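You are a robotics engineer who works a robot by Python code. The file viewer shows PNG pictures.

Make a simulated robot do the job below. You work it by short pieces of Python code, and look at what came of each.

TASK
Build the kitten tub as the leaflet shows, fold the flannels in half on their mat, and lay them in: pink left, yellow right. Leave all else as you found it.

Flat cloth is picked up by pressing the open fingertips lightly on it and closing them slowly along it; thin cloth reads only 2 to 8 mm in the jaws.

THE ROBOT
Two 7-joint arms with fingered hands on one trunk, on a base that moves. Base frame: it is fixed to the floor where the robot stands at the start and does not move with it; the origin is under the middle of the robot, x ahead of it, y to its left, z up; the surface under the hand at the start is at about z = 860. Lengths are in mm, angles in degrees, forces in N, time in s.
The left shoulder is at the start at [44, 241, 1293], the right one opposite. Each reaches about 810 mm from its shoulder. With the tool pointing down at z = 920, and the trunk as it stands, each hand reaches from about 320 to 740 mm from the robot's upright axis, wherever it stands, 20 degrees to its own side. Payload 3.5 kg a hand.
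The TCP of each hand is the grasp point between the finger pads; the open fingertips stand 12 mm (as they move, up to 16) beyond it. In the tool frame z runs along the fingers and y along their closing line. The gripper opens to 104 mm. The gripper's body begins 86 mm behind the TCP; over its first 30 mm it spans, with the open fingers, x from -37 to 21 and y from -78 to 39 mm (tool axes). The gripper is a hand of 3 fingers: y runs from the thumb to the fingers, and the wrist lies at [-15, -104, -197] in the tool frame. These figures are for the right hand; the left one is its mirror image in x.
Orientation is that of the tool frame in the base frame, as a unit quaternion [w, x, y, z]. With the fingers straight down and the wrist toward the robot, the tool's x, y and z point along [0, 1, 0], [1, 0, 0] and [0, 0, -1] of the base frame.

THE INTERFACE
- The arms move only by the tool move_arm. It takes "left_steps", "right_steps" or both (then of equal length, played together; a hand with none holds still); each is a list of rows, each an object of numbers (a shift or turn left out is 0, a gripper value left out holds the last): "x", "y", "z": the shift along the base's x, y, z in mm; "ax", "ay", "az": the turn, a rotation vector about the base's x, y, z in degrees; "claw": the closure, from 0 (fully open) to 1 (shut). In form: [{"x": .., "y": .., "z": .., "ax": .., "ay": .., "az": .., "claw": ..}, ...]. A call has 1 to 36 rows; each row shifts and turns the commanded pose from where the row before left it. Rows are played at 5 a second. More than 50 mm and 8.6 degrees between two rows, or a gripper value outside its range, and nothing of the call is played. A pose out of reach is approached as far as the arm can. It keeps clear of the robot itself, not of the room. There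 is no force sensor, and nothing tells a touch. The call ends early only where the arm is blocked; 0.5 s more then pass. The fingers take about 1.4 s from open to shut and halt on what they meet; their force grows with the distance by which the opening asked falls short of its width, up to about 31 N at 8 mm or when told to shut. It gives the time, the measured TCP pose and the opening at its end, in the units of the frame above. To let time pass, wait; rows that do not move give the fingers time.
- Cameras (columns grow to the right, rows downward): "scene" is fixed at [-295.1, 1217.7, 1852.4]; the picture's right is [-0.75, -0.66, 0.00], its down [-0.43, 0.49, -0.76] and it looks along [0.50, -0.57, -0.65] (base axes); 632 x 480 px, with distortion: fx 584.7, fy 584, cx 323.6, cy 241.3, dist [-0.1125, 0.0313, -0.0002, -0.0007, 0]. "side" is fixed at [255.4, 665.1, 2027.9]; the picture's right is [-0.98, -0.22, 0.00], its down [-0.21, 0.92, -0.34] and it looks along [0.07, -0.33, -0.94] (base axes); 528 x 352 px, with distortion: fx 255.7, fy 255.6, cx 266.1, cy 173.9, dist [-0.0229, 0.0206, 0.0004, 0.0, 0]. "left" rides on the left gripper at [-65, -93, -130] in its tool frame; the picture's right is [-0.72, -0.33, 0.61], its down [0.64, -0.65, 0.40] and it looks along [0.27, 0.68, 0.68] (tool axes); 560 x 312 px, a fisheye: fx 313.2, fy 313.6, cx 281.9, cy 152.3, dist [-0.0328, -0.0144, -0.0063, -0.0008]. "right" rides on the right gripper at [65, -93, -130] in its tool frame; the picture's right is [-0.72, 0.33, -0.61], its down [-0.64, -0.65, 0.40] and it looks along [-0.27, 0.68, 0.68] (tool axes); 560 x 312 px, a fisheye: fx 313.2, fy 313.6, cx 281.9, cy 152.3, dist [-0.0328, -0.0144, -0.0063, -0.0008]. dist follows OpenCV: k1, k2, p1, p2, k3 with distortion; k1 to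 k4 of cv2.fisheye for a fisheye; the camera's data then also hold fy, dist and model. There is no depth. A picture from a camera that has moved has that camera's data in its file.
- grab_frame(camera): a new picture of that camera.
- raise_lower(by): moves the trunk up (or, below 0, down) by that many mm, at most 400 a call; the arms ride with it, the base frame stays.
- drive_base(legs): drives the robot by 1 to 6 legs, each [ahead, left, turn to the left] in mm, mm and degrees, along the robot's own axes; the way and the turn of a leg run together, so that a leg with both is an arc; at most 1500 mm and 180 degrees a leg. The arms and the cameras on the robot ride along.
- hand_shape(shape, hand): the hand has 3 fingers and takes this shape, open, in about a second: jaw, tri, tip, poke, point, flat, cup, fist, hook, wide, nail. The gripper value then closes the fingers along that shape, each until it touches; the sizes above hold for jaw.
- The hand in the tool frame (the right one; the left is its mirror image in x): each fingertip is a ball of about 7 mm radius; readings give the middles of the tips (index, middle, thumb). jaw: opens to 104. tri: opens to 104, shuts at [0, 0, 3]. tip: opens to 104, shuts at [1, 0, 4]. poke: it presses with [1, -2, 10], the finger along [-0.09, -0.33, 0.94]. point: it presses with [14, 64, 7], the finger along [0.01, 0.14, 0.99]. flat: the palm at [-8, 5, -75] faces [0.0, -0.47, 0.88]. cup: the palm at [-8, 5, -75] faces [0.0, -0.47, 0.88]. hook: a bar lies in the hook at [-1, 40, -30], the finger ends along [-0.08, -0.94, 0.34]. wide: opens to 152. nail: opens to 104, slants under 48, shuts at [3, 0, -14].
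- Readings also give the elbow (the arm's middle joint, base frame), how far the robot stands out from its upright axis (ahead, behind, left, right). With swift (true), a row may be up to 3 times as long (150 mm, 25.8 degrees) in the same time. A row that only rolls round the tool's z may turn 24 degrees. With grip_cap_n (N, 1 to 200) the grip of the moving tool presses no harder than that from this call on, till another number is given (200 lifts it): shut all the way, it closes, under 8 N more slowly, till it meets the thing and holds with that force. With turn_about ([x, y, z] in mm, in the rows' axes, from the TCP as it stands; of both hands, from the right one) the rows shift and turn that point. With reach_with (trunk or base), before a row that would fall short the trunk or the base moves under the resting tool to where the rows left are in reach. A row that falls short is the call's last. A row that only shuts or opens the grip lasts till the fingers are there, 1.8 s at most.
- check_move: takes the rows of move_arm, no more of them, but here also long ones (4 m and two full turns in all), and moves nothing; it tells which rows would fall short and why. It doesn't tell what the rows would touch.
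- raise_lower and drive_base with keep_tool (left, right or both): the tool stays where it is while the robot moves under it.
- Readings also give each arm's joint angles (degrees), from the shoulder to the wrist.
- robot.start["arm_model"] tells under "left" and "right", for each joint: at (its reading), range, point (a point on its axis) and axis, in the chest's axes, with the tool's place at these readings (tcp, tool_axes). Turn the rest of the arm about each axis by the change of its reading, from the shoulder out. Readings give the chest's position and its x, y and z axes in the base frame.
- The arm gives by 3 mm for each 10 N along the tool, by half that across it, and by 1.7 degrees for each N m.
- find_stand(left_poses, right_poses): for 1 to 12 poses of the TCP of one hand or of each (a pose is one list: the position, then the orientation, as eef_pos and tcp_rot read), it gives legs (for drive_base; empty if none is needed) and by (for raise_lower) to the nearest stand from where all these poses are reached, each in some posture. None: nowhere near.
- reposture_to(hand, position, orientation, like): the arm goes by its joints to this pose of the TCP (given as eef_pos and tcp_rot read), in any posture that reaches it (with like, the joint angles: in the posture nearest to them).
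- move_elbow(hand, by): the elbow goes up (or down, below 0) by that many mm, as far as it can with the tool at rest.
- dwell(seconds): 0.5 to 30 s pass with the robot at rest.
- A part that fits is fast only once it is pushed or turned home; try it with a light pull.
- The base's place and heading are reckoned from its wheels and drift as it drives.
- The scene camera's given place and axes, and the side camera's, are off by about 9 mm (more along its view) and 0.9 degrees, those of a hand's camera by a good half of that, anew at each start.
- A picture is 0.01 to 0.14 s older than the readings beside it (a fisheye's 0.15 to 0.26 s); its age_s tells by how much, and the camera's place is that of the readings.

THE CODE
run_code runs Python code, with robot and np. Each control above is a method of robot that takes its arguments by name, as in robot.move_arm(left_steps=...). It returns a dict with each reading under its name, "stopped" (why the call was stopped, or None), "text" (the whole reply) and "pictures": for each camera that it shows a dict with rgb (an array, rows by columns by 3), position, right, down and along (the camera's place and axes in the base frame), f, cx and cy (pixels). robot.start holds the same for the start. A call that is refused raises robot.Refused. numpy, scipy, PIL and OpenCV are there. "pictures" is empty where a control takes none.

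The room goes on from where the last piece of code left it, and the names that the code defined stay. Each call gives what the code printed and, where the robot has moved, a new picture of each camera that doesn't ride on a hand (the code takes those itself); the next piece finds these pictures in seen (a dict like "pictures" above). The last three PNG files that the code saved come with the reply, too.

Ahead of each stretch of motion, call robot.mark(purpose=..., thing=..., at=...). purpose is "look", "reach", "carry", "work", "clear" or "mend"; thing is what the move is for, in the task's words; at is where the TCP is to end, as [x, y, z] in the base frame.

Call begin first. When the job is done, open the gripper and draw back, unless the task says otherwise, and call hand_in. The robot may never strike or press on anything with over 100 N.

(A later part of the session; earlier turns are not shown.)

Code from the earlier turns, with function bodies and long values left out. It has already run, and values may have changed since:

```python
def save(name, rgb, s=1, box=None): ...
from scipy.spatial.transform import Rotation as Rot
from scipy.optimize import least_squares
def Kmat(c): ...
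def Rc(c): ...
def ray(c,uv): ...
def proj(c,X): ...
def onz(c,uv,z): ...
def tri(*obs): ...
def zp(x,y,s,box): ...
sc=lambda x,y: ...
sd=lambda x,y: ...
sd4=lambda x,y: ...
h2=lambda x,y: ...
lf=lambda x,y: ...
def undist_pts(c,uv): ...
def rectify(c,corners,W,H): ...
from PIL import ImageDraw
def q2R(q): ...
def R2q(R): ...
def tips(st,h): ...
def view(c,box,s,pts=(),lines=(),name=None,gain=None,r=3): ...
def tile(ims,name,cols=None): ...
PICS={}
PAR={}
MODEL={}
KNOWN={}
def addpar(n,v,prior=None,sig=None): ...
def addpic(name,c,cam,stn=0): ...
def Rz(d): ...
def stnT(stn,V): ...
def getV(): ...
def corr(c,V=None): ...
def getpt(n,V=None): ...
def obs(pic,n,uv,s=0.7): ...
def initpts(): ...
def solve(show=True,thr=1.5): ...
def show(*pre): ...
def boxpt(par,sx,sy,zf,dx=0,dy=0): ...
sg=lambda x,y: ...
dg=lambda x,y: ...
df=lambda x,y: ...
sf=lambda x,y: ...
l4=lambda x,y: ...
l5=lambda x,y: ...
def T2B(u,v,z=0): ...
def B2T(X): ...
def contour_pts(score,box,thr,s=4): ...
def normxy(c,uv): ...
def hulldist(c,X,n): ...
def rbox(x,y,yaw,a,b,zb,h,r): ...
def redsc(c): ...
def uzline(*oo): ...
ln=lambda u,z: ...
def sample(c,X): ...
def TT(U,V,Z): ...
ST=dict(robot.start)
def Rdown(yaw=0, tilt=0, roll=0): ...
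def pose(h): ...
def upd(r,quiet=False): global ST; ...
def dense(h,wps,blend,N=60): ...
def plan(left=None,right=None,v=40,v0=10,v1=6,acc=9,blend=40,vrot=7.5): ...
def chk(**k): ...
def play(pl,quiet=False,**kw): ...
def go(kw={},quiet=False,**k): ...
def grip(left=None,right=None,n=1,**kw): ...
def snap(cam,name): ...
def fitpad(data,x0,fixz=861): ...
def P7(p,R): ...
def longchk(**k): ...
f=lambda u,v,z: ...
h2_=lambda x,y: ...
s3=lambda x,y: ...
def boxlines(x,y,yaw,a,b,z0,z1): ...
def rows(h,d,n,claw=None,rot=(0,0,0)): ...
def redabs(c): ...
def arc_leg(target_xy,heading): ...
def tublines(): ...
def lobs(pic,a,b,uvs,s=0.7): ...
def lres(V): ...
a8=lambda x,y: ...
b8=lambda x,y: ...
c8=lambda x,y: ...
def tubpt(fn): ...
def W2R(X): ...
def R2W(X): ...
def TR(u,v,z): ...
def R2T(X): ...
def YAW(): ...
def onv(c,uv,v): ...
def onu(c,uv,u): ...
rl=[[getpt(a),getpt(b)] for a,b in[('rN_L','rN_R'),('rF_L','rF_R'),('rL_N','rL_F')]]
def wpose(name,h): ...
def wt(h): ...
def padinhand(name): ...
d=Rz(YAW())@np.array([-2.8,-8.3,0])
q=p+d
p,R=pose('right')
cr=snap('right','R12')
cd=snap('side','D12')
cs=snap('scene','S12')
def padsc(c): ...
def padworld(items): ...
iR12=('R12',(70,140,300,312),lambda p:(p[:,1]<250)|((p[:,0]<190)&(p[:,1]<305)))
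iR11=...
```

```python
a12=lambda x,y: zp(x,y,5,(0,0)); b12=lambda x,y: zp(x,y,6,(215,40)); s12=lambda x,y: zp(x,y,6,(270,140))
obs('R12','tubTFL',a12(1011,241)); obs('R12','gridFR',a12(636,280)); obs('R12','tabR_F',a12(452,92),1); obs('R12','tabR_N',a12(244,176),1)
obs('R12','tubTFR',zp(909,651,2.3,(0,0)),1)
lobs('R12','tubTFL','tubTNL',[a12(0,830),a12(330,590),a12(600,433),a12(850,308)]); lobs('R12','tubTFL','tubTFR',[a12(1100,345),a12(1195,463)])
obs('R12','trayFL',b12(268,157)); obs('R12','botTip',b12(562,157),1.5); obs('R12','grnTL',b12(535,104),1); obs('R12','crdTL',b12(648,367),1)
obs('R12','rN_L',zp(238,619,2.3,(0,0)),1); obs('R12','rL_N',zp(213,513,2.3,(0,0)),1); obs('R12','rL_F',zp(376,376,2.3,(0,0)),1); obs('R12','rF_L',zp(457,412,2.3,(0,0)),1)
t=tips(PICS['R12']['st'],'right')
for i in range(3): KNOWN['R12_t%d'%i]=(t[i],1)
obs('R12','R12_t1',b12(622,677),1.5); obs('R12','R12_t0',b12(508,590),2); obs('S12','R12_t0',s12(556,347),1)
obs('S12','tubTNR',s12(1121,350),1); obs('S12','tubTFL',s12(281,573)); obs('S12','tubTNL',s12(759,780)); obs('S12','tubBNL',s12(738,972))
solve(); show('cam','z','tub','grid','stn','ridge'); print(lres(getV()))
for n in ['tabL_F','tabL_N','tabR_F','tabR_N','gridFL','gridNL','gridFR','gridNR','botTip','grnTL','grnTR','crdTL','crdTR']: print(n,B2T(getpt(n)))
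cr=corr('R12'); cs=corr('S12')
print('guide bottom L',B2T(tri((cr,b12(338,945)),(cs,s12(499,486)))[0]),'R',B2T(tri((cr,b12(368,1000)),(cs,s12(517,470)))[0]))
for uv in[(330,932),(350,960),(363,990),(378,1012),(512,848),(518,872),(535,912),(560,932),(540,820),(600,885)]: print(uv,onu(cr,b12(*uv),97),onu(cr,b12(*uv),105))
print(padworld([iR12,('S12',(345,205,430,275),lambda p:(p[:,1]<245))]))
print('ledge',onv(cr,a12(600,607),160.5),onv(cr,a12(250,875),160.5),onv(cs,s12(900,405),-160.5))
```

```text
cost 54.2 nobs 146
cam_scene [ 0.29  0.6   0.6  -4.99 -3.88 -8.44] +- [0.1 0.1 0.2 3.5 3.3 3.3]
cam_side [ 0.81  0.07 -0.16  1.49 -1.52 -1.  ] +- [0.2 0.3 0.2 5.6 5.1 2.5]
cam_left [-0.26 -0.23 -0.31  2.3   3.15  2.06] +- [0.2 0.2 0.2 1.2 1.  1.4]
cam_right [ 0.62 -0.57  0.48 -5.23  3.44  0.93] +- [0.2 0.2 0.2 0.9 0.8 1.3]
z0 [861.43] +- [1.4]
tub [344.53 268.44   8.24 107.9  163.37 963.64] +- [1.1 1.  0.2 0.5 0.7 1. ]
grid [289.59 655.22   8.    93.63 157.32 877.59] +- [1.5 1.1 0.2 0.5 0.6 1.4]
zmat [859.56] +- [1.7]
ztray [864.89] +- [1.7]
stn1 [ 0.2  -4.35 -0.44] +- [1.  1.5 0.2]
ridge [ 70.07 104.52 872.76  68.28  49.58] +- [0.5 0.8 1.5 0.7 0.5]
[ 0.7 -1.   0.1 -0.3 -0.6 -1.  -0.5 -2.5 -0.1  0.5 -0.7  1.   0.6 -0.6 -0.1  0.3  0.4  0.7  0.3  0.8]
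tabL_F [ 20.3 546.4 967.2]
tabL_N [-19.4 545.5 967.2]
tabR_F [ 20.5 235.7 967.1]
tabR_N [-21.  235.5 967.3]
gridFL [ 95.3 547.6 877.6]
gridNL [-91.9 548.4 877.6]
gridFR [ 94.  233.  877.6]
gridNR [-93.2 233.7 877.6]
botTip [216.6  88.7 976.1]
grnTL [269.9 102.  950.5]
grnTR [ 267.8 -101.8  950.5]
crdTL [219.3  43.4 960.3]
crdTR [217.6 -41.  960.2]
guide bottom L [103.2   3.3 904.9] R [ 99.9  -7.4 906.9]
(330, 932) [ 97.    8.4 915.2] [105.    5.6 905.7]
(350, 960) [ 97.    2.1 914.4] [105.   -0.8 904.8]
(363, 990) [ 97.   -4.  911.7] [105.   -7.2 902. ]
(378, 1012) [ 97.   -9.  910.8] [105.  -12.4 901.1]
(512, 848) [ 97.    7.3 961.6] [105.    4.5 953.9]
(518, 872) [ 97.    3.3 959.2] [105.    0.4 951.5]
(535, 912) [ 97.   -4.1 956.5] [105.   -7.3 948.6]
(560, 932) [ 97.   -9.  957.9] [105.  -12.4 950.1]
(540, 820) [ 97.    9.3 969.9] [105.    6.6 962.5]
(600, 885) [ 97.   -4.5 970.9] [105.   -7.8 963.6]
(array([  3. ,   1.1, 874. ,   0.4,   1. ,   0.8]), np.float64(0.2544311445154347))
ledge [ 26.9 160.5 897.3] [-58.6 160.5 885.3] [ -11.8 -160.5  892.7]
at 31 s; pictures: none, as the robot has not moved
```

```python
WMAX={'left':104.,'right':151.}
cw=lambda h,w:1-w/WMAX[h]
gy=YAW()+(PAR['grid']['v'][2]-PAR['tub']['v'][2])
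kw=dict(left=[(TR(-60,630,1050),Rdown(gy-50),cw('left',70)),(TR(-1,546,1015),Rdown(gy-90),cw('left',46)),(TR(-1,546,992),Rdown(gy-90),cw('left',46))],
        right=[(TR(-1,140,1040),Rdown(gy+55),cw('right',65)),(TR(-1,235.6,1015),Rdown(gy+90),cw('right',46)),(TR(-1,235.6,992),Rdown(gy+90),cw('right',46))])
r=chk(**kw)
if 'every row' in r['text'] and 'short' not in r['text']:
    robot.mark(purpose='reach',thing='blue grid',at=[float(v) for v in TR(-1,235.6,959)])
    go(**kw,v0=12)
    cr=snap('right','R13'); cl=snap('left','L13'); cs=snap('scene','S13')
    def gridlines():
        g=PAR['grid']['v']; return boxlines(*g[:5],g[5]-4,g[5])[:2]+[[getpt('tabL_F'),getpt('tabL_N')],[getpt('tabR_F'),getpt('tabR_N')]]
    view(cr,(0,0,560,312),2.3,wt('right'),gridlines(),name='a.png'); view(cl,(0,0,560,312),2.3,wt('left'),gridlines(),name='b.png')
    view(cs,(200,200,400,420),5,np.r_[wt('left'),wt('right')],name='c.png')
```

```text
rows [16, 16]
every row is in reach
left fingertips at the last pose, as now bent (base frame): [[266.0, 757.0, 990.0], [283.0, 758.0, 989.0], [255.0, 873.0, 991.0]]
right fingertips at the last pose, as now bent (base frame): [[296.0, 558.0, 987.0], [312.0, 563.0, 988.0], [318.0, 455.0, 989.0]]
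left [263.5 814.9 994.3] yaw -81.5 z [-0.002, 0.002, -1.0] w 46.3 q [24.3, 58.9, -14.6, 96.7, 97.6, -91.2, -73.0]
right [308.2 507.2 991.6] yaw 98.6 z [-0.004, -0.004, -1.0] w 46.6 q [50.1, 14.8, -56.6, 102.4, 63.7, -78.9, -21.8]
t 35.2 base [-63.9, 406.4, 9.0] chest [-37.3, 411.8, 1295.2]
at 35 s; pictures: scene, side, a.png, b.png, c.png
```

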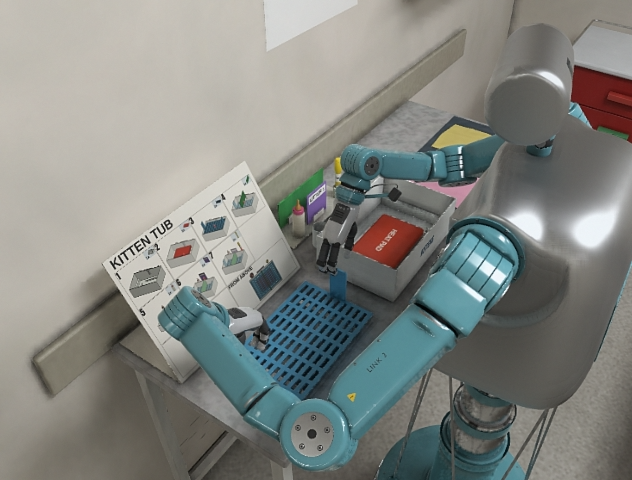

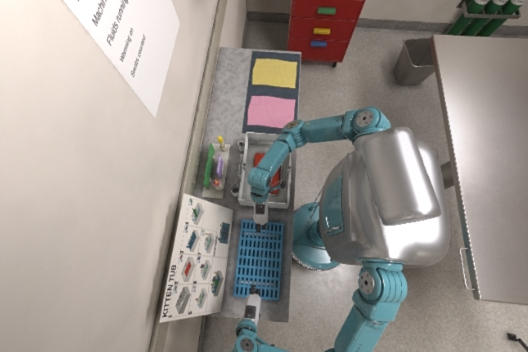

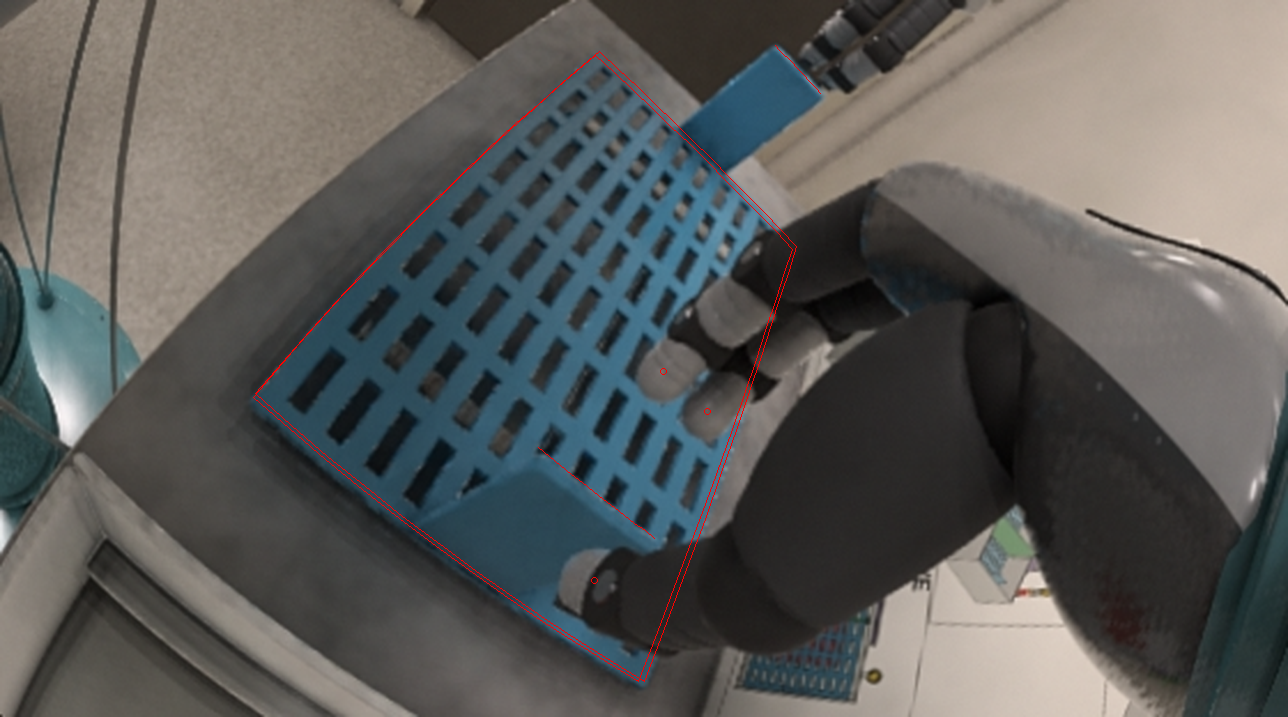

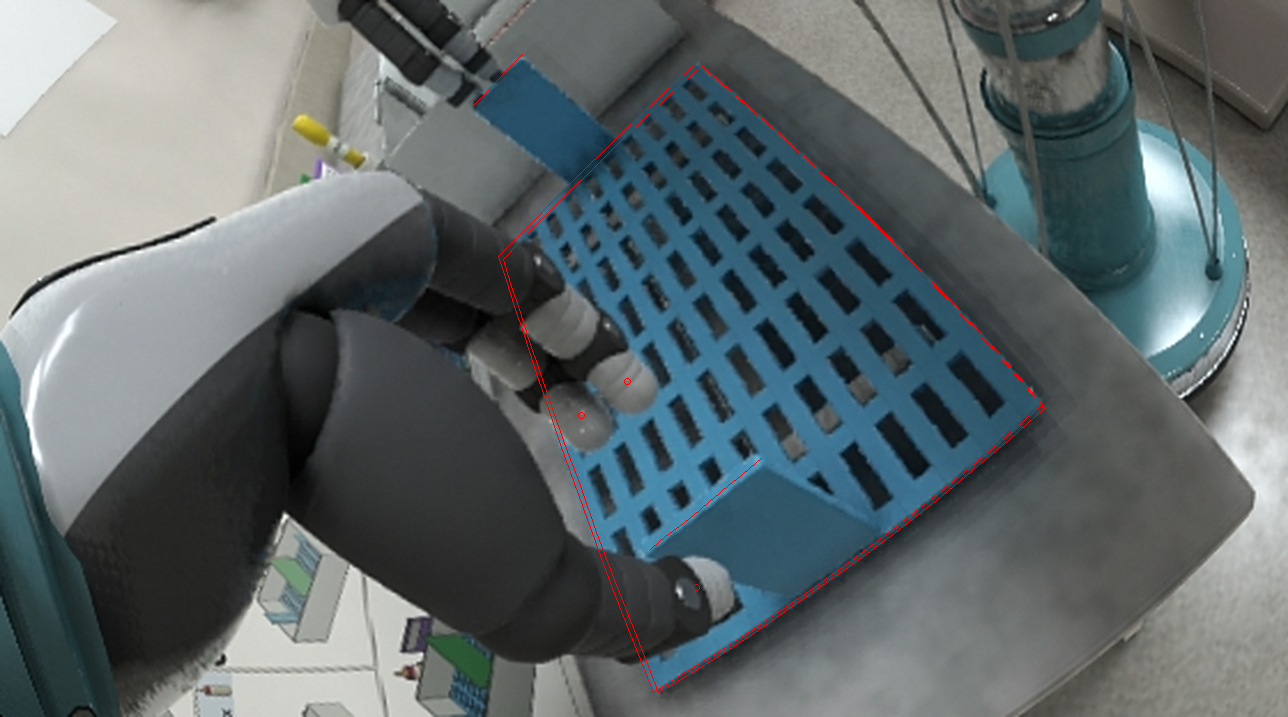

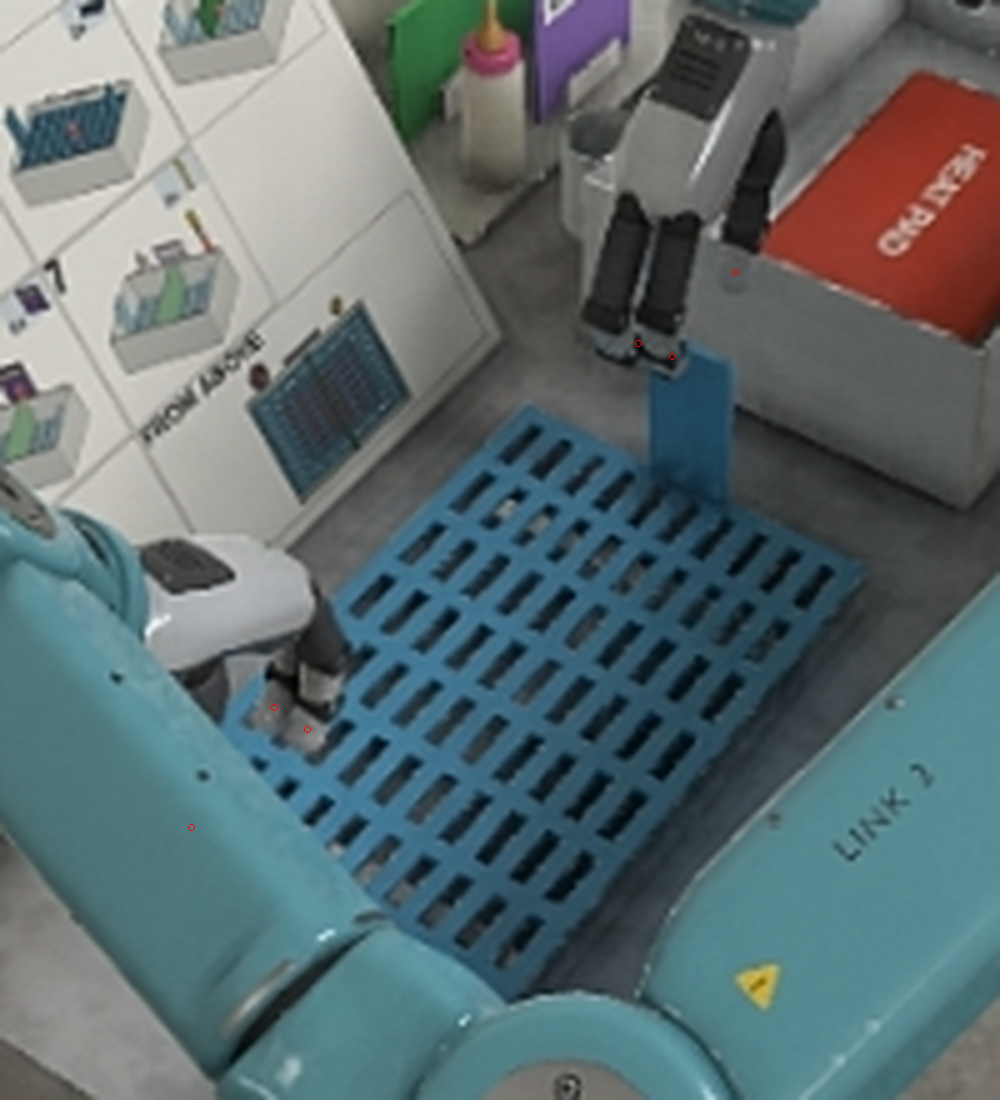

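```python
def zooms(items,name,half=14,s=11,cols=4):
    ims=[]; info=[]
    for pic,X in items:
        c=corr(pic); u=proj(c,getpt(X) if isinstance(X,str) else X); x0,y0=int(round(u[0]))-half,int(round(u[1]))-half
        im=view(c,(x0,y0,x0+2*half,y0+2*half),s,[getpt(X) if isinstance(X,str) else X],r=2); ImageDraw.Draw(im).text((3,3),pic+' '+(X if isinstance(X,str) else ''),fill='yellow'); ims.append(im); info.append((pic,X,x0,y0))
    tile(ims,name,cols); w=2*half*s
    def pick(k,x,y,sg=0.6):
        pic,X,x0,y0=info[k]; uv=zp(x-(k%cols)*w,y-(k//cols)*w,s,(x0,y0))
        if isinstance(X,str): obs(pic,X,uv,sg)
        return uv
    return pick
pk=zooms([('R13',n) for n in['gridNR','gridFR','gridNL','tabR_N','tabL_N','tabL_F','tubTNL','tableNL']]+[('L13',n) for n in['gridNL','gridFL','gridNR','tabL_N','tabL_F','tabR_N','tabR_F','tubTFL']],'a.png')
view(cr,(0,180,190,312),6,name='b.png',gain=(20,190))
```

```text
at 35 s; pictures: a.png, b.png
```

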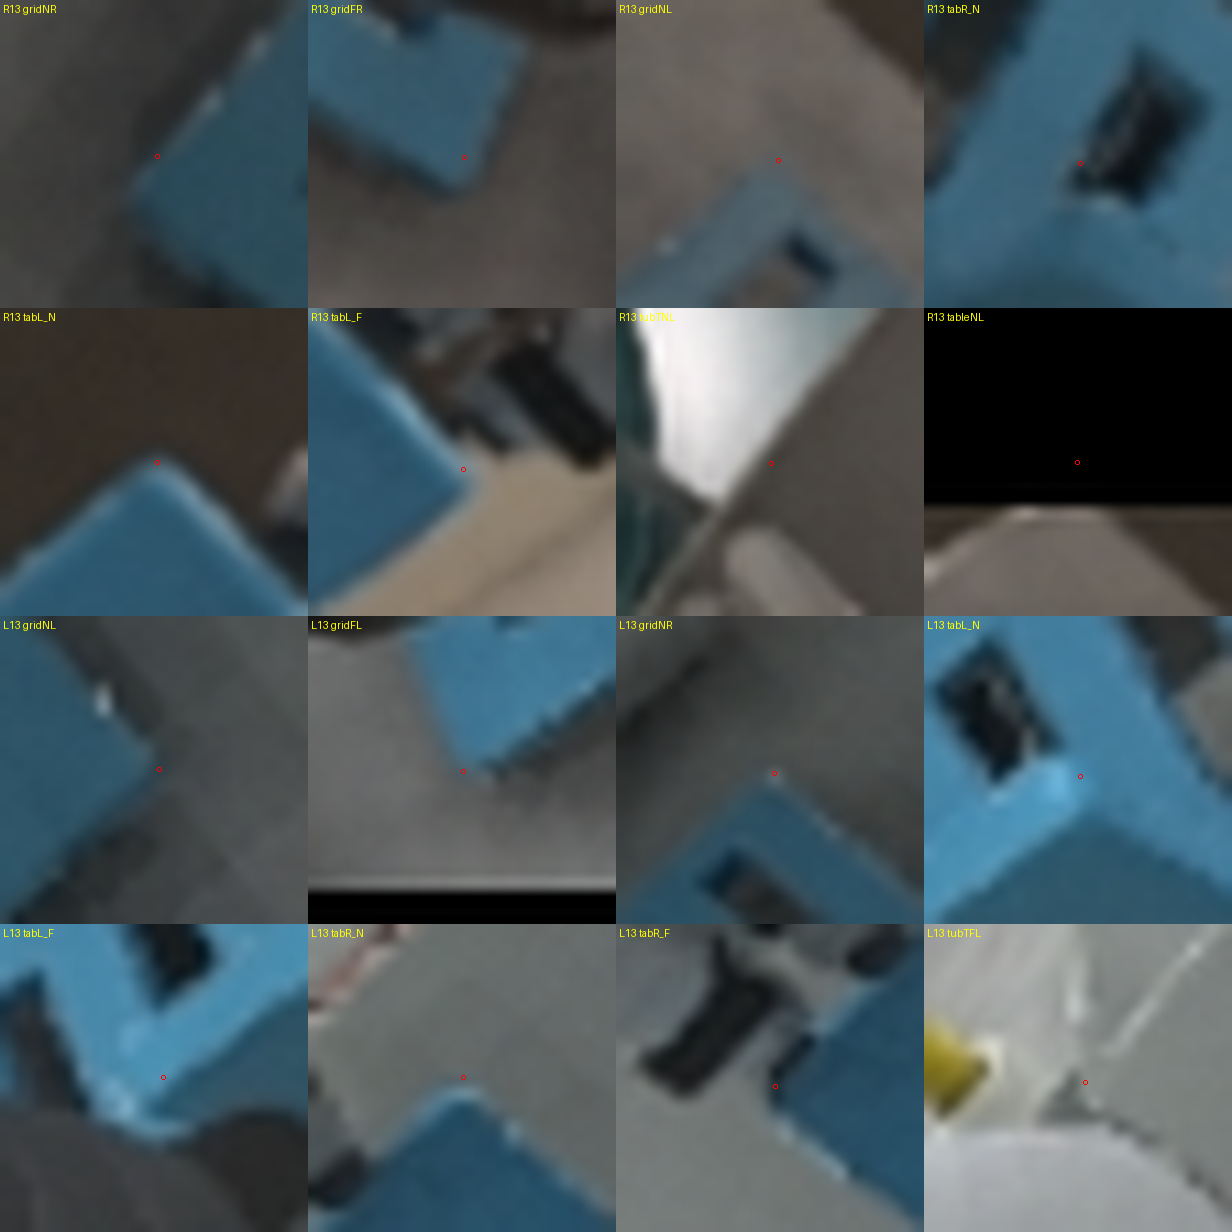

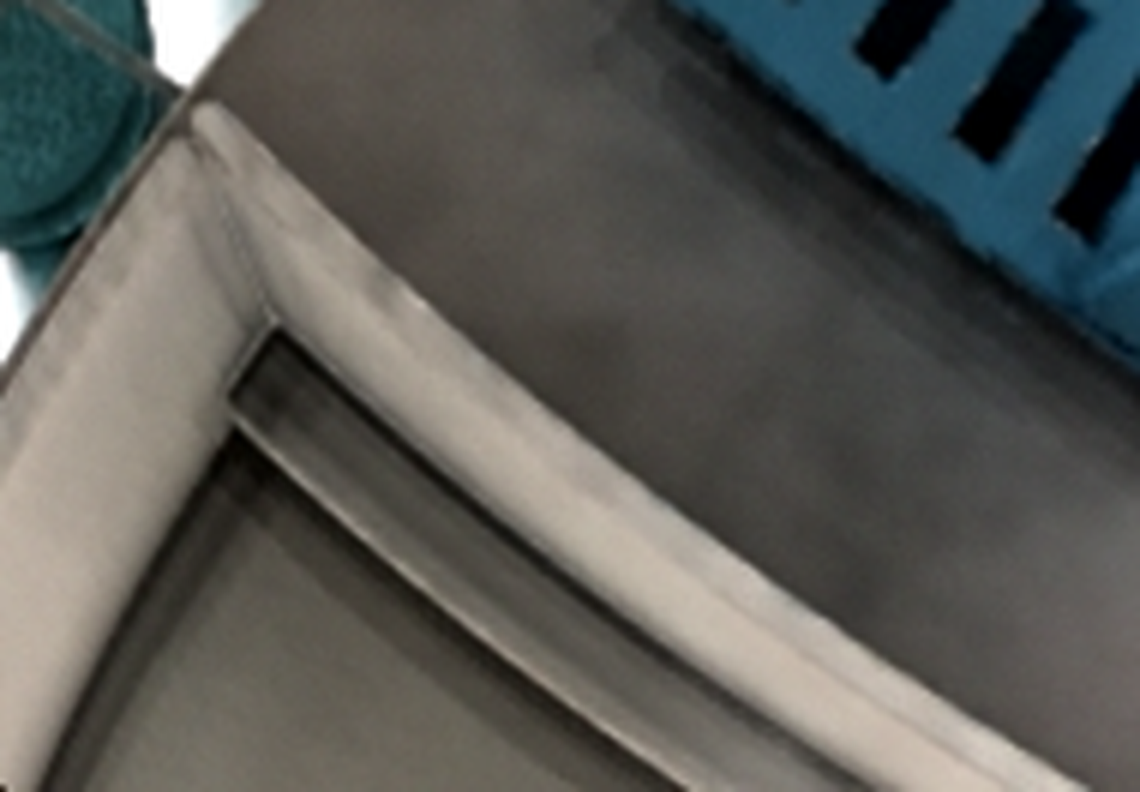

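```python
pk(0,130,198); pk(1,465,186); pk(2,771,158); pk(3,1072,212,1); pk(4,157,458); pk(5,480,480)
pk(8,158,772); pk(9,466,775); pk(10,772,775); pk(11,1078,780,1); pk(12,105,1105,1.5); pk(13,462,1087); pk(14,770,1108,1)
b13=lambda x,y: zp(x,y,6,(0,180))
obs('R13','tubTNL',b13(203,95),1); lobs('R13','tubTFL','tubTNL',[b13(420,297),b13(750,565),b13(1080,785)],1); lobs('R13','tubTNL','tubTNR',[b13(100,240),b13(2,390)],1)
addpar('ledge',[890,12,3],sig=[6,5,0.4])
MODEL['ledgeNL']=tubpt(lambda V:(-V['tub'][3]+V['ledge'][2],V['tub'][4]-V['ledge'][2],V['ledge'][0])); MODEL['ledgeFL']=tubpt(lambda V:(V['tub'][3]-V['ledge'][2],V['tub'][4]-V['ledge'][2],V['ledge'][0]))
MODEL['ledgeNLi']=tubpt(lambda V:(-V['tub'][3]+V['ledge'][2],V['tub'][4]-V['ledge'][2]-V['ledge'][1],V['ledge'][0]))
obs('R13','ledgeNL',b13(277,320),1); obs('R13','ledgeNLi',b13(229,400),1); obs('R8','ledgeFL',a8(577,234),1.5); obs('R12','ledgeFL',a12(876,462),1.5)
lobs('R8','ledgeNL','ledgeFL',[a8(350,410),a8(150,590)],1.2); lobs('R12','ledgeNL','ledgeFL',[a12(250,875),a12(400,760)],1.2)
for nm,h in(('R13','right'),('L13','left')):
    t=tips(PICS[nm]['st'],h)
    for i in range(3): KNOWN['%s_t%d'%(nm,i)]=(t[i],1)
obs('R13','R13_t0',zp(665,373,2.3,(0,0)),1.5); obs('R13','R13_t1',zp(711,413,2.3,(0,0)),1.5)
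obs('L13','L13_t0',zp(627,385,2.3,(0,0)),1.5); obs('L13','L13_t1',zp(584,421,2.3,(0,0)),1.5)
solve(); show('cam','z','tub','grid','stn','ledge'); print(lres(getV()))
for n in ['tabL_F','tabL_N','tabR_F','tabR_N','gridFL','gridNL','gridFR','gridNR']: print(n,B2T(getpt(n)))
for h in('left','right'): print(h,R2T(pose(h)[0]),ST[h+'_fingertips'])
```

```text
cost 71.1 nobs 168
cam_scene [ 0.31  0.61  0.62 -4.79 -4.36 -8.6 ] +- [0.1 0.1 0.1 3.4 3.2 2.9]
cam_side [ 0.82  0.09 -0.14  1.53 -1.97 -0.98] +- [0.2 0.3 0.2 5.6 5.  2.2]
cam_left [-0.22 -0.19 -0.31  2.54  2.5   2.02] +- [0.1 0.2 0.1 0.9 0.7 0.9]
cam_right [ 0.64 -0.56  0.43 -5.03  3.36  2.79] +- [0.1 0.1 0.1 0.7 0.6 0.6]
z0 [861.11] +- [1.3]
tub [344.81 268.39   8.2  107.76 163.19 963.16] +- [0.9 0.9 0.1 0.4 0.7 0.8]
grid [289.46 654.66   8.11  93.73 157.9  877.22] +- [1.  0.9 0.2 0.3 0.4 0.8]
zmat [858.86] +- [1.6]
ztray [864.11] +- [1.5]
stn1 [-0.62 -3.67 -0.48] +- [0.8 1.2 0.1]
ledge [890.49  12.58   3.77] +- [1.9 1.1 0.5]
[ 0.7 -1.1 -0.1 -0.4 -0.4 -0.9 -0.2 -2.7 -0.3  0.3 -0.7  1.1  0.6 -0.6  0.1  0.4  0.5  0.6  0.4  1.   0.6  0.6  0.2  0.4  1.   0.1 -0.8  0.6  0.1]
tabL_F [ 21.4 546.1 966.8]
tabL_N [-20.5 545.6 967. ]
tabR_F [ 20.9 235.6 966.6]
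tabR_N [-21.1 234.7 966.8]
gridFL [ 94.3 548.  877.2]
gridNL [-93.2 548.3 877.2]
gridFR [ 93.8 232.2 877.2]
gridNR [-93.7 232.5 877.2]
left [ -0.7 545.7 994.3] [[-5.6, 29.7, 4.4], [10.4, 30.3, 2.8], [-0.1, -31.4, 3.2]]
right [ -2.9 234.8 991.6] [[6.1, 30.5, 3.3], [-11.1, 31.3, 4.1], [-0.1, -30.4, 3.6]]
at 35 s; pictures: none, as the robot has not moved
```

```python
gy=YAW()+(PAR['grid']['v'][2]-PAR['tub']['v'][2])
go(left=[(TR(-0.8,545.3,958.5),Rdown(gy-90),cw('left',30))],right=[(TR(-1.2,235.7,958.5),Rdown(gy+90),cw('right',30))],v=14,v0=8,v1=4)
play(dict(left_steps=[dict(claw=cw('left',16)),dict(claw=cw('left',8)),dict(claw=1.0),dict(claw=1.0)],right_steps=[dict(claw=cw('right',16)),dict(claw=cw('right',8)),dict(claw=1.0),dict(claw=1.0)]))
for h in('left','right'): print(h,R2T(pose(h)[0]),ST[h+'_fingertips'])
cr=snap('right','R14'); cl=snap('left','L14')
view(cr,(0,0,560,312),2.3,wt('right'),gridlines(),name='a.png'); view(cl,(0,0,560,312),2.3,wt('left'),gridlines(),name='b.png')
```

```text
left [263.1 815.5 957.5] yaw -81.5 z [0.005, -0.008, -1.0] w 30.1 q [21.5, 57.0, -15.6, 93.8, 95.5, -88.3, -77.3]
right [310.7 508.1 960.1] yaw 98.6 z [0.002, -0.002, -1.0] w 28.0 q [47.3, 15.3, -57.9, 99.6, 61.9, -74.9, -25.5]
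t 36.5 base [-64.0, 406.4, 9.0] chest [-37.4, 411.7, 1295.2]
left [263.1 816.  957.3] yaw -81.6 z [0.005, -0.008, -1.0] w 7.0 q [21.5, 57.0, -15.5, 93.7, 95.5, -88.3, -77.4]
right [312.  508.3 958.9] yaw 98.6 z [0.002, 0.0, -1.0] w 6.1 q [47.2, 15.4, -57.9, 99.6, 61.9, -74.8, -25.6]
t 38.8 base [-64.0, 406.4, 9.0] chest [-37.3, 411.8, 1295.2]
left [ -0.9 546.9 957.3] [[-4.1, 8.4, 2.2], [9.8, 7.0, 2.8], [-0.1, -6.7, 1.8]]
right [  1.  235.3 958.9] [[5.7, 8.5, 2.7], [-9.4, 9.2, 2.7], [1.2, -6.1, 0.8]]
at 39 s; pictures: scene, side, a.png, b.png
```

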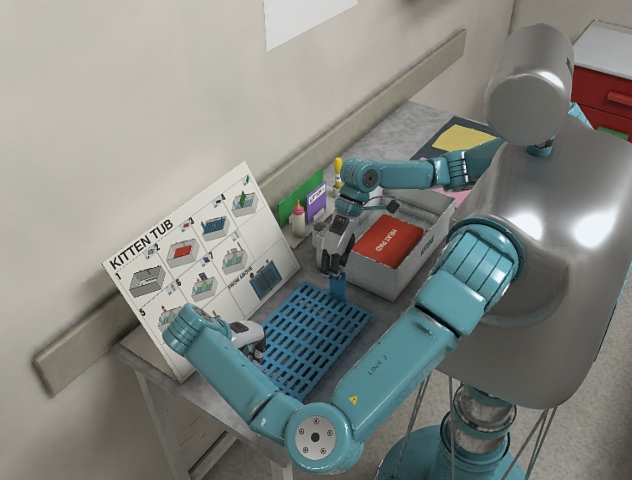

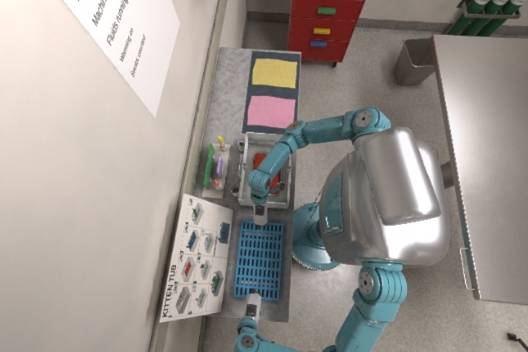

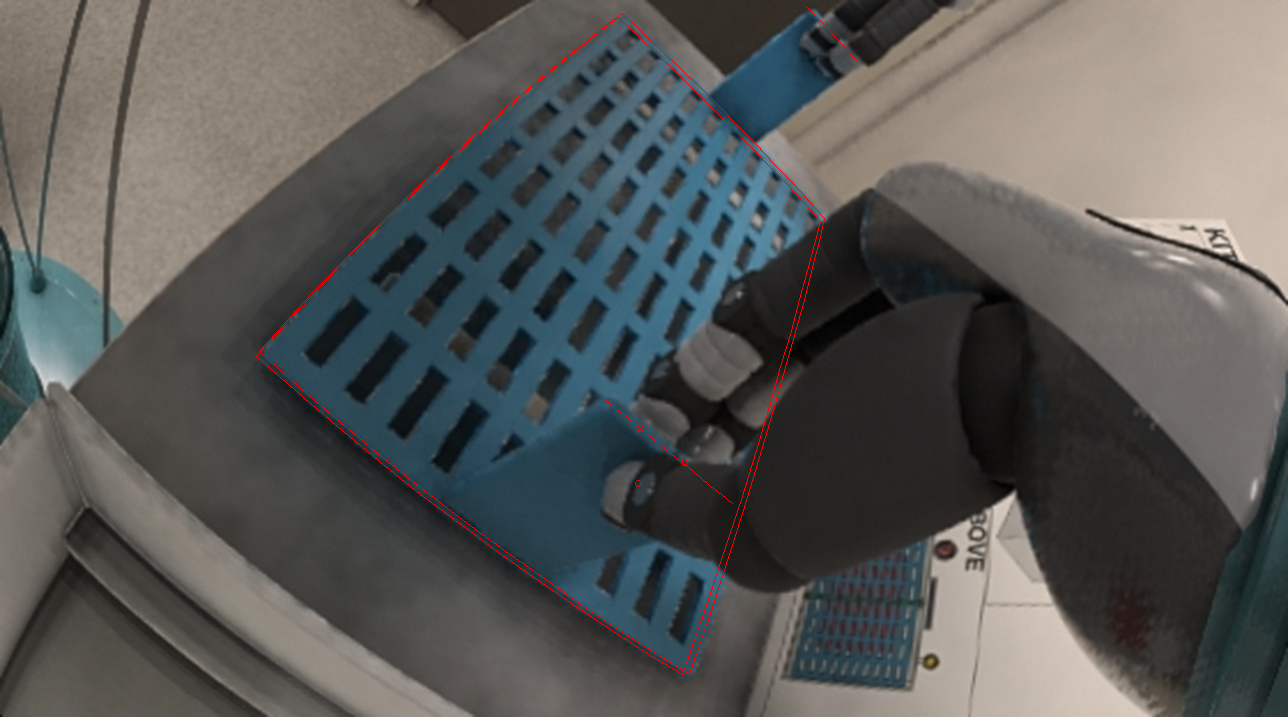

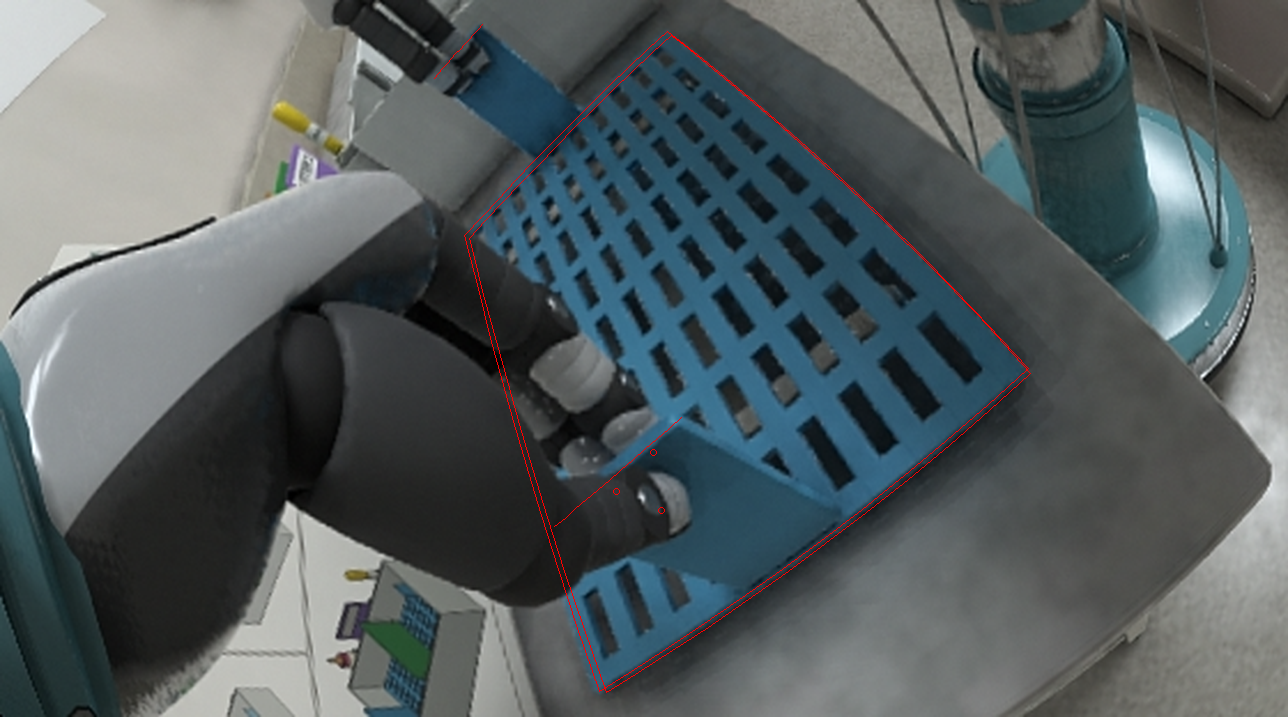

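```python
robot.mark(purpose='carry',thing='blue grid',at=[float(v) for v in TR(0,-155,976)])
def both(ds,**k):
    pl,pr=pose('left')[0],pose('right')[0]
    return go(left=[(pl+d,) for d in ds],right=[(pr+d,) for d in ds],**k)
def Tv(u,v,z): return Rz(YAW())@np.array([u,v,z],float)
both([Tv(0,0,45)],v=14,v0=4,v1=10,acc=3)
cr=snap('right','R15'); cl=snap('left','L15'); cs=snap('scene','S15')
gl=[np.array(l)+[0,0,45] for l in gridlines()]
view(cr,(0,0,560,312),2.3,wt('right'),gl,name='a.png'); view(cl,(0,0,560,312),2.3,wt('left'),gl,name='b.png')
```

```text
left [ 262.5  815.3 1001.5] yaw -81.6 z [0.005, -0.008, -1.0] w 6.9 q [24.4, 59.4, -13.8, 97.3, 98.6, -91.7, -72.6]
right [ 311.3  508.  1003.7] yaw 98.6 z [0.002, 0.0, -1.0] w 6.0 q [51.2, 15.0, -55.7, 103.2, 64.5, -79.8, -21.2]
t 40.2 base [-64.0, 406.4, 9.0] chest [-37.3, 411.8, 1295.2]
at 40 s; pictures: scene, side, a.png, b.png
```

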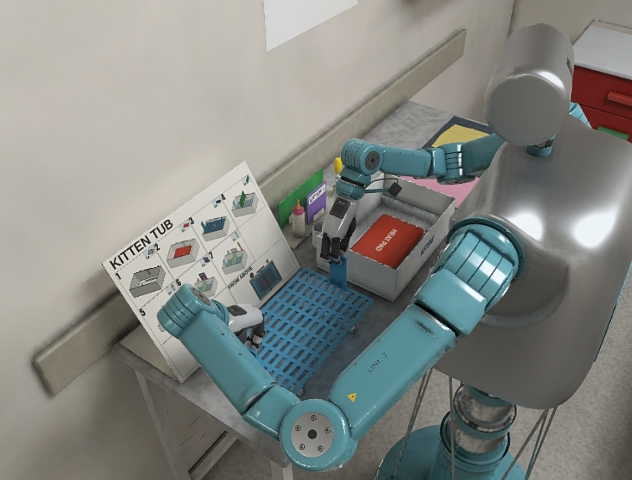

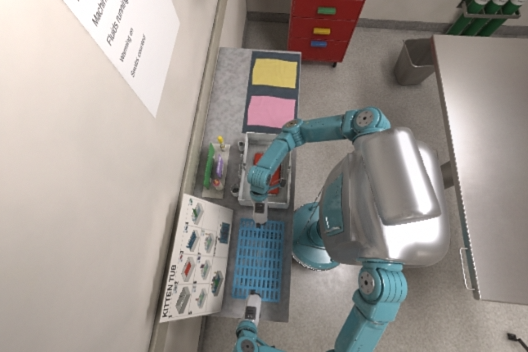

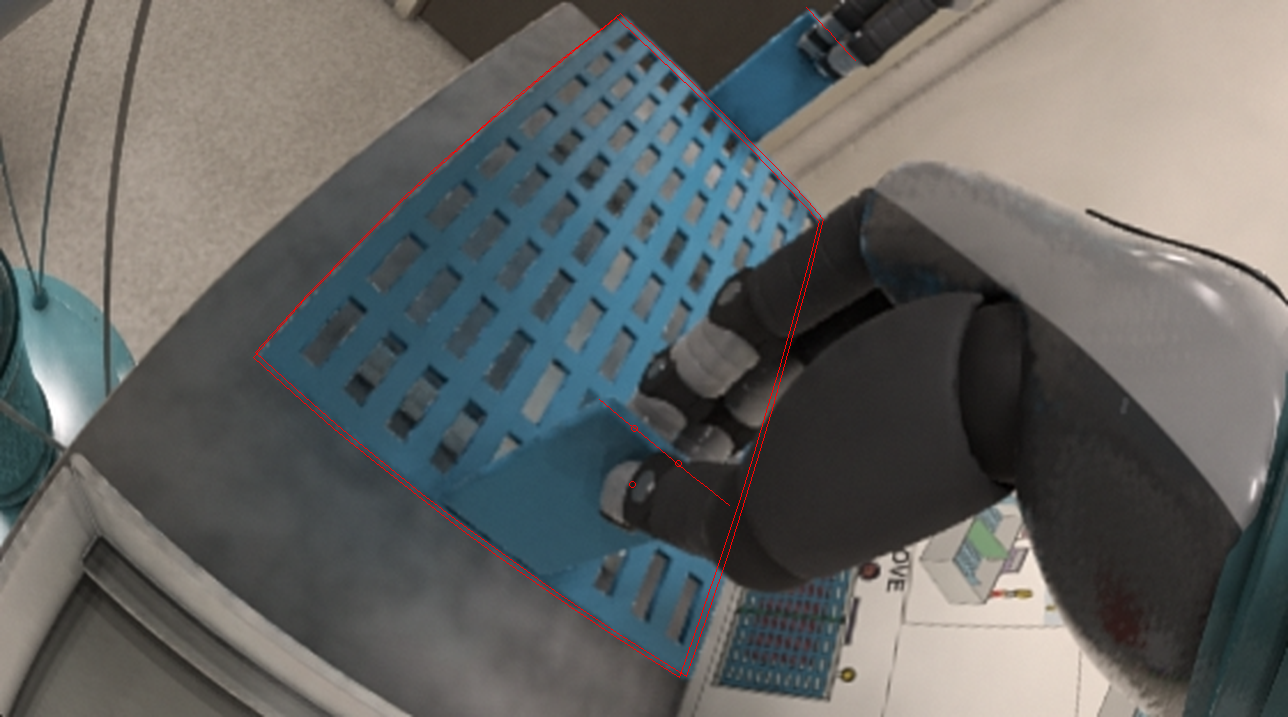

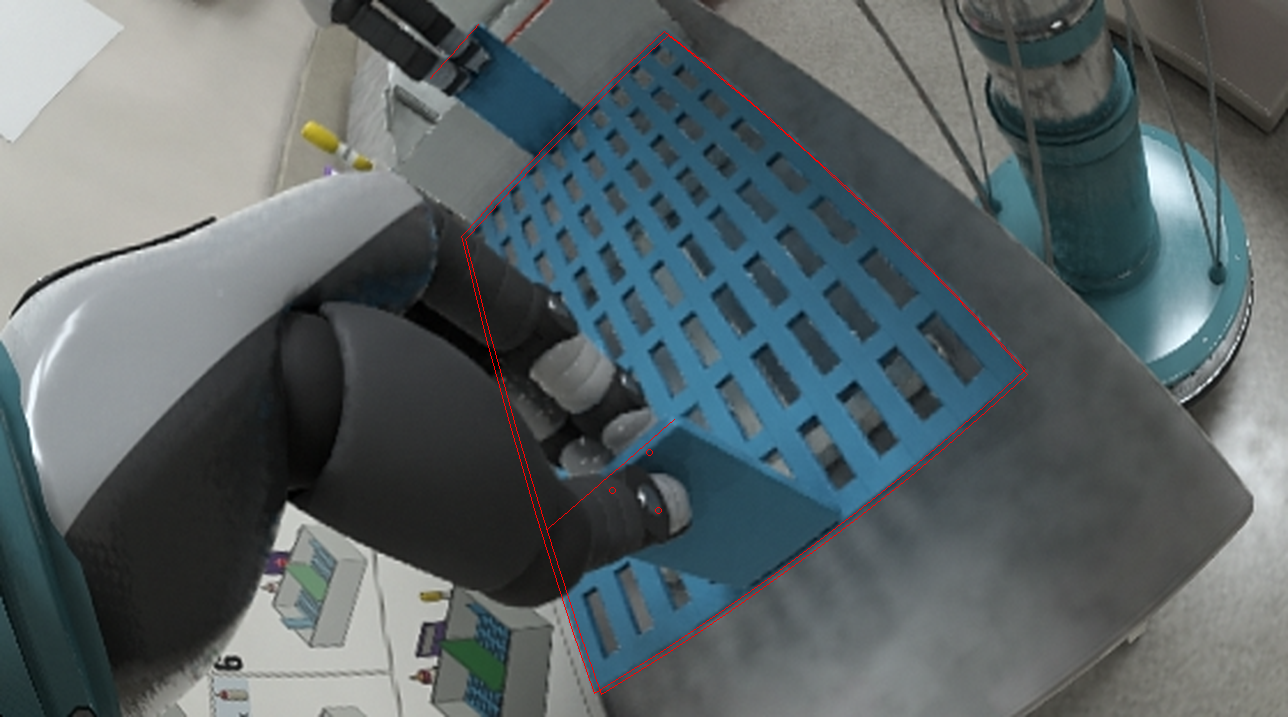

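```python
both([Tv(0,0,74),Tv(-0.2,-390.2,74),Tv(-0.2,-390.2,53)],v=32,v0=10,v1=4,acc=5,blend=[45,20])
for h in('left','right'): print(h,R2T(pose(h)[0]),ST[h+'_fingertips'])
cr=snap('right','R16'); cl=snap('left','L16'); cs=snap('scene','S16')
t=PAR['tub']['v']; g=PAR['grid']['v']
gl=boxlines(t[0],t[1],t[2],g[3],g[4],g[5]+94,g[5]+98)[1:2]+tublines()[1:2]
view(cr,(0,0,560,312),2.3,wt('right'),gl,name='a.png'); view(cl,(0,0,560,312),2.3,wt('left'),gl,name='b.png')
```

```text
left [ 322.   429.3 1055.1] yaw -81.6 z [0.002, -0.006, -1.0] w 6.7 q [54.6, 12.7, -50.8, 105.5, 67.4, -87.0, -18.7]
right [ 369.3  121.4 1055.8] yaw 98.6 z [0.002, -0.002, -1.0] w 5.4 q [31.8, 66.3, -18.3, 101.3, 105.9, -91.0, -66.4]
t 44.5 base [-64.0, 406.4, 9.0] chest [-37.3, 411.8, 1295.2]
left [  -1.1  155.7 1055.1] [[-3.8, 7.1, 2.2], [11.7, 7.6, 3.5], [-0.1, -6.7, 1.8]]
right [  -0.8 -155.8 1055.8] [[5.7, 8.5, 2.7], [-9.4, 9.2, 2.7], [1.5, -6.0, 2.4]]
at 45 s; pictures: scene, side, a.png, b.png
```

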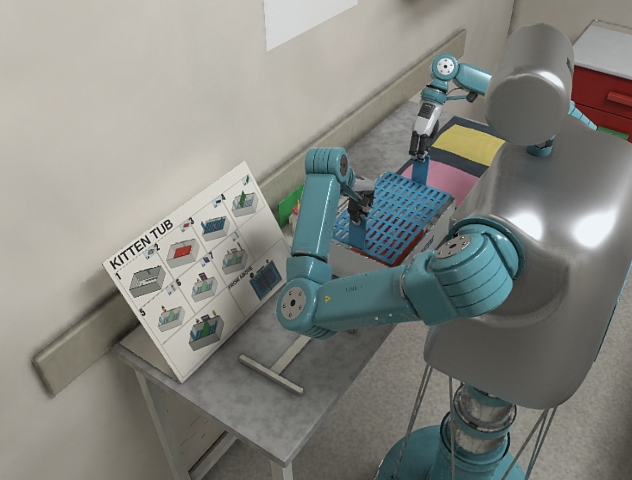

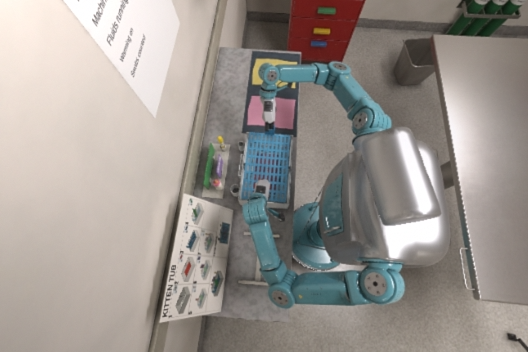

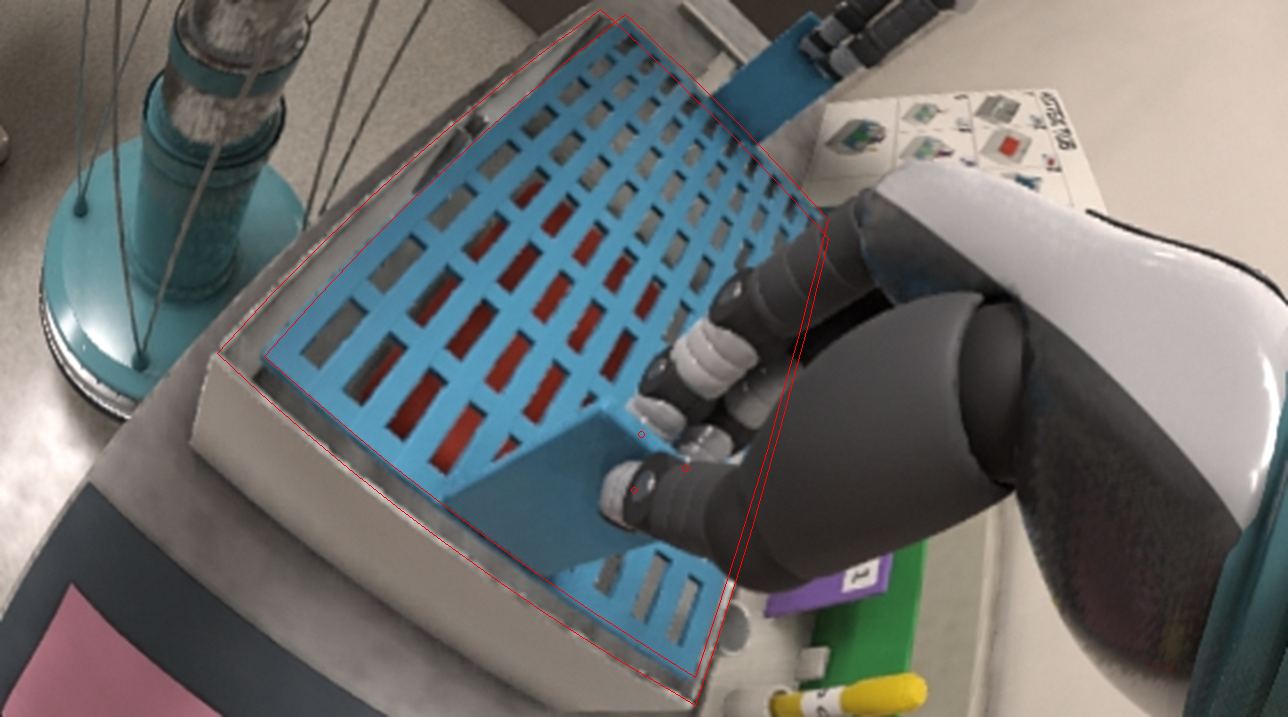

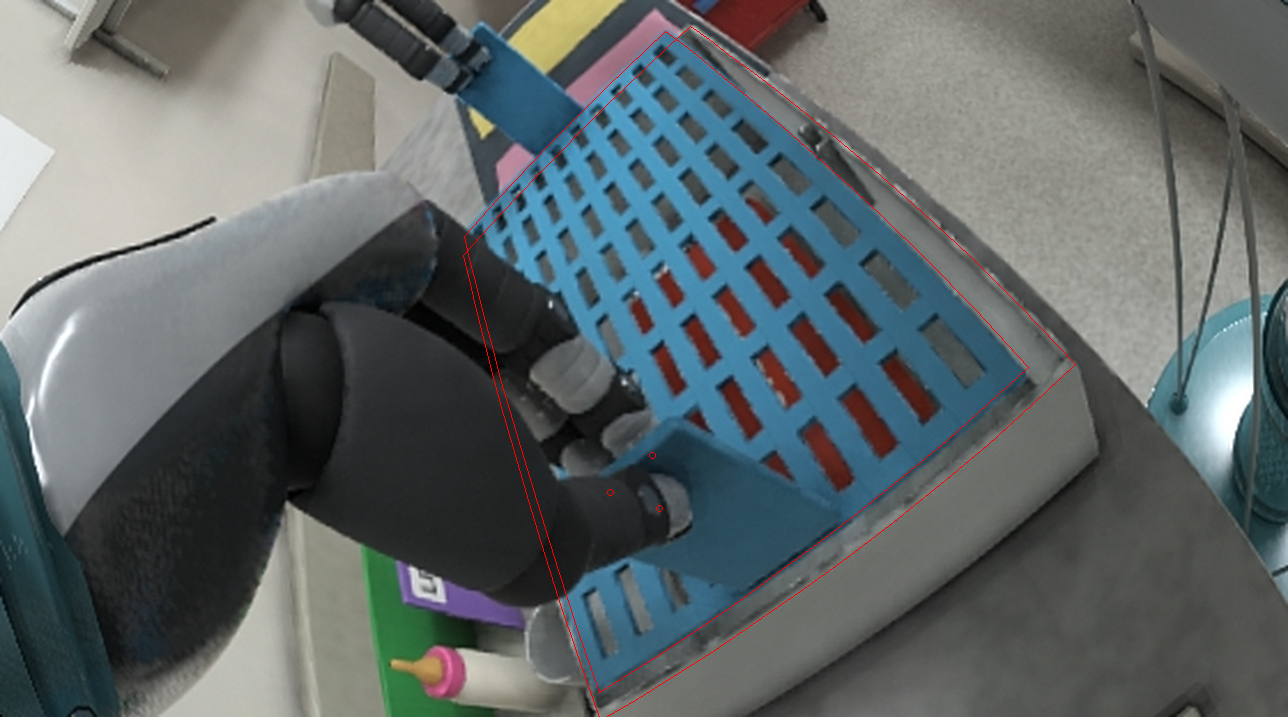

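```python
def G(sx,sy,z): 
    g=PAR['grid']['v']; return T2B(sx*g[3],sy*g[4],z)
zt=g[5]+97.5
pk=zooms([('R16','tubTNR'),('R16','tubTFR'),('R16','tubBNR'),('R16','tubTNL'),('L16','tubTNL'),('L16','tubTNR'),('L16','tubBNL'),('R16','matNL'),
 ('R16',G(-1,-1,zt)),('R16',G(1,-1,zt)),('R16',G(-1,1,zt)),('R16',T2B(-100,0,960)),('L16',G(-1,1,zt)),('L16',G(1,1,zt)),('L16',G(-1,-1,zt)),('L16',T2B(-100,0,960))],'a.png')
```

```text
at 45 s; pictures: a.png
```

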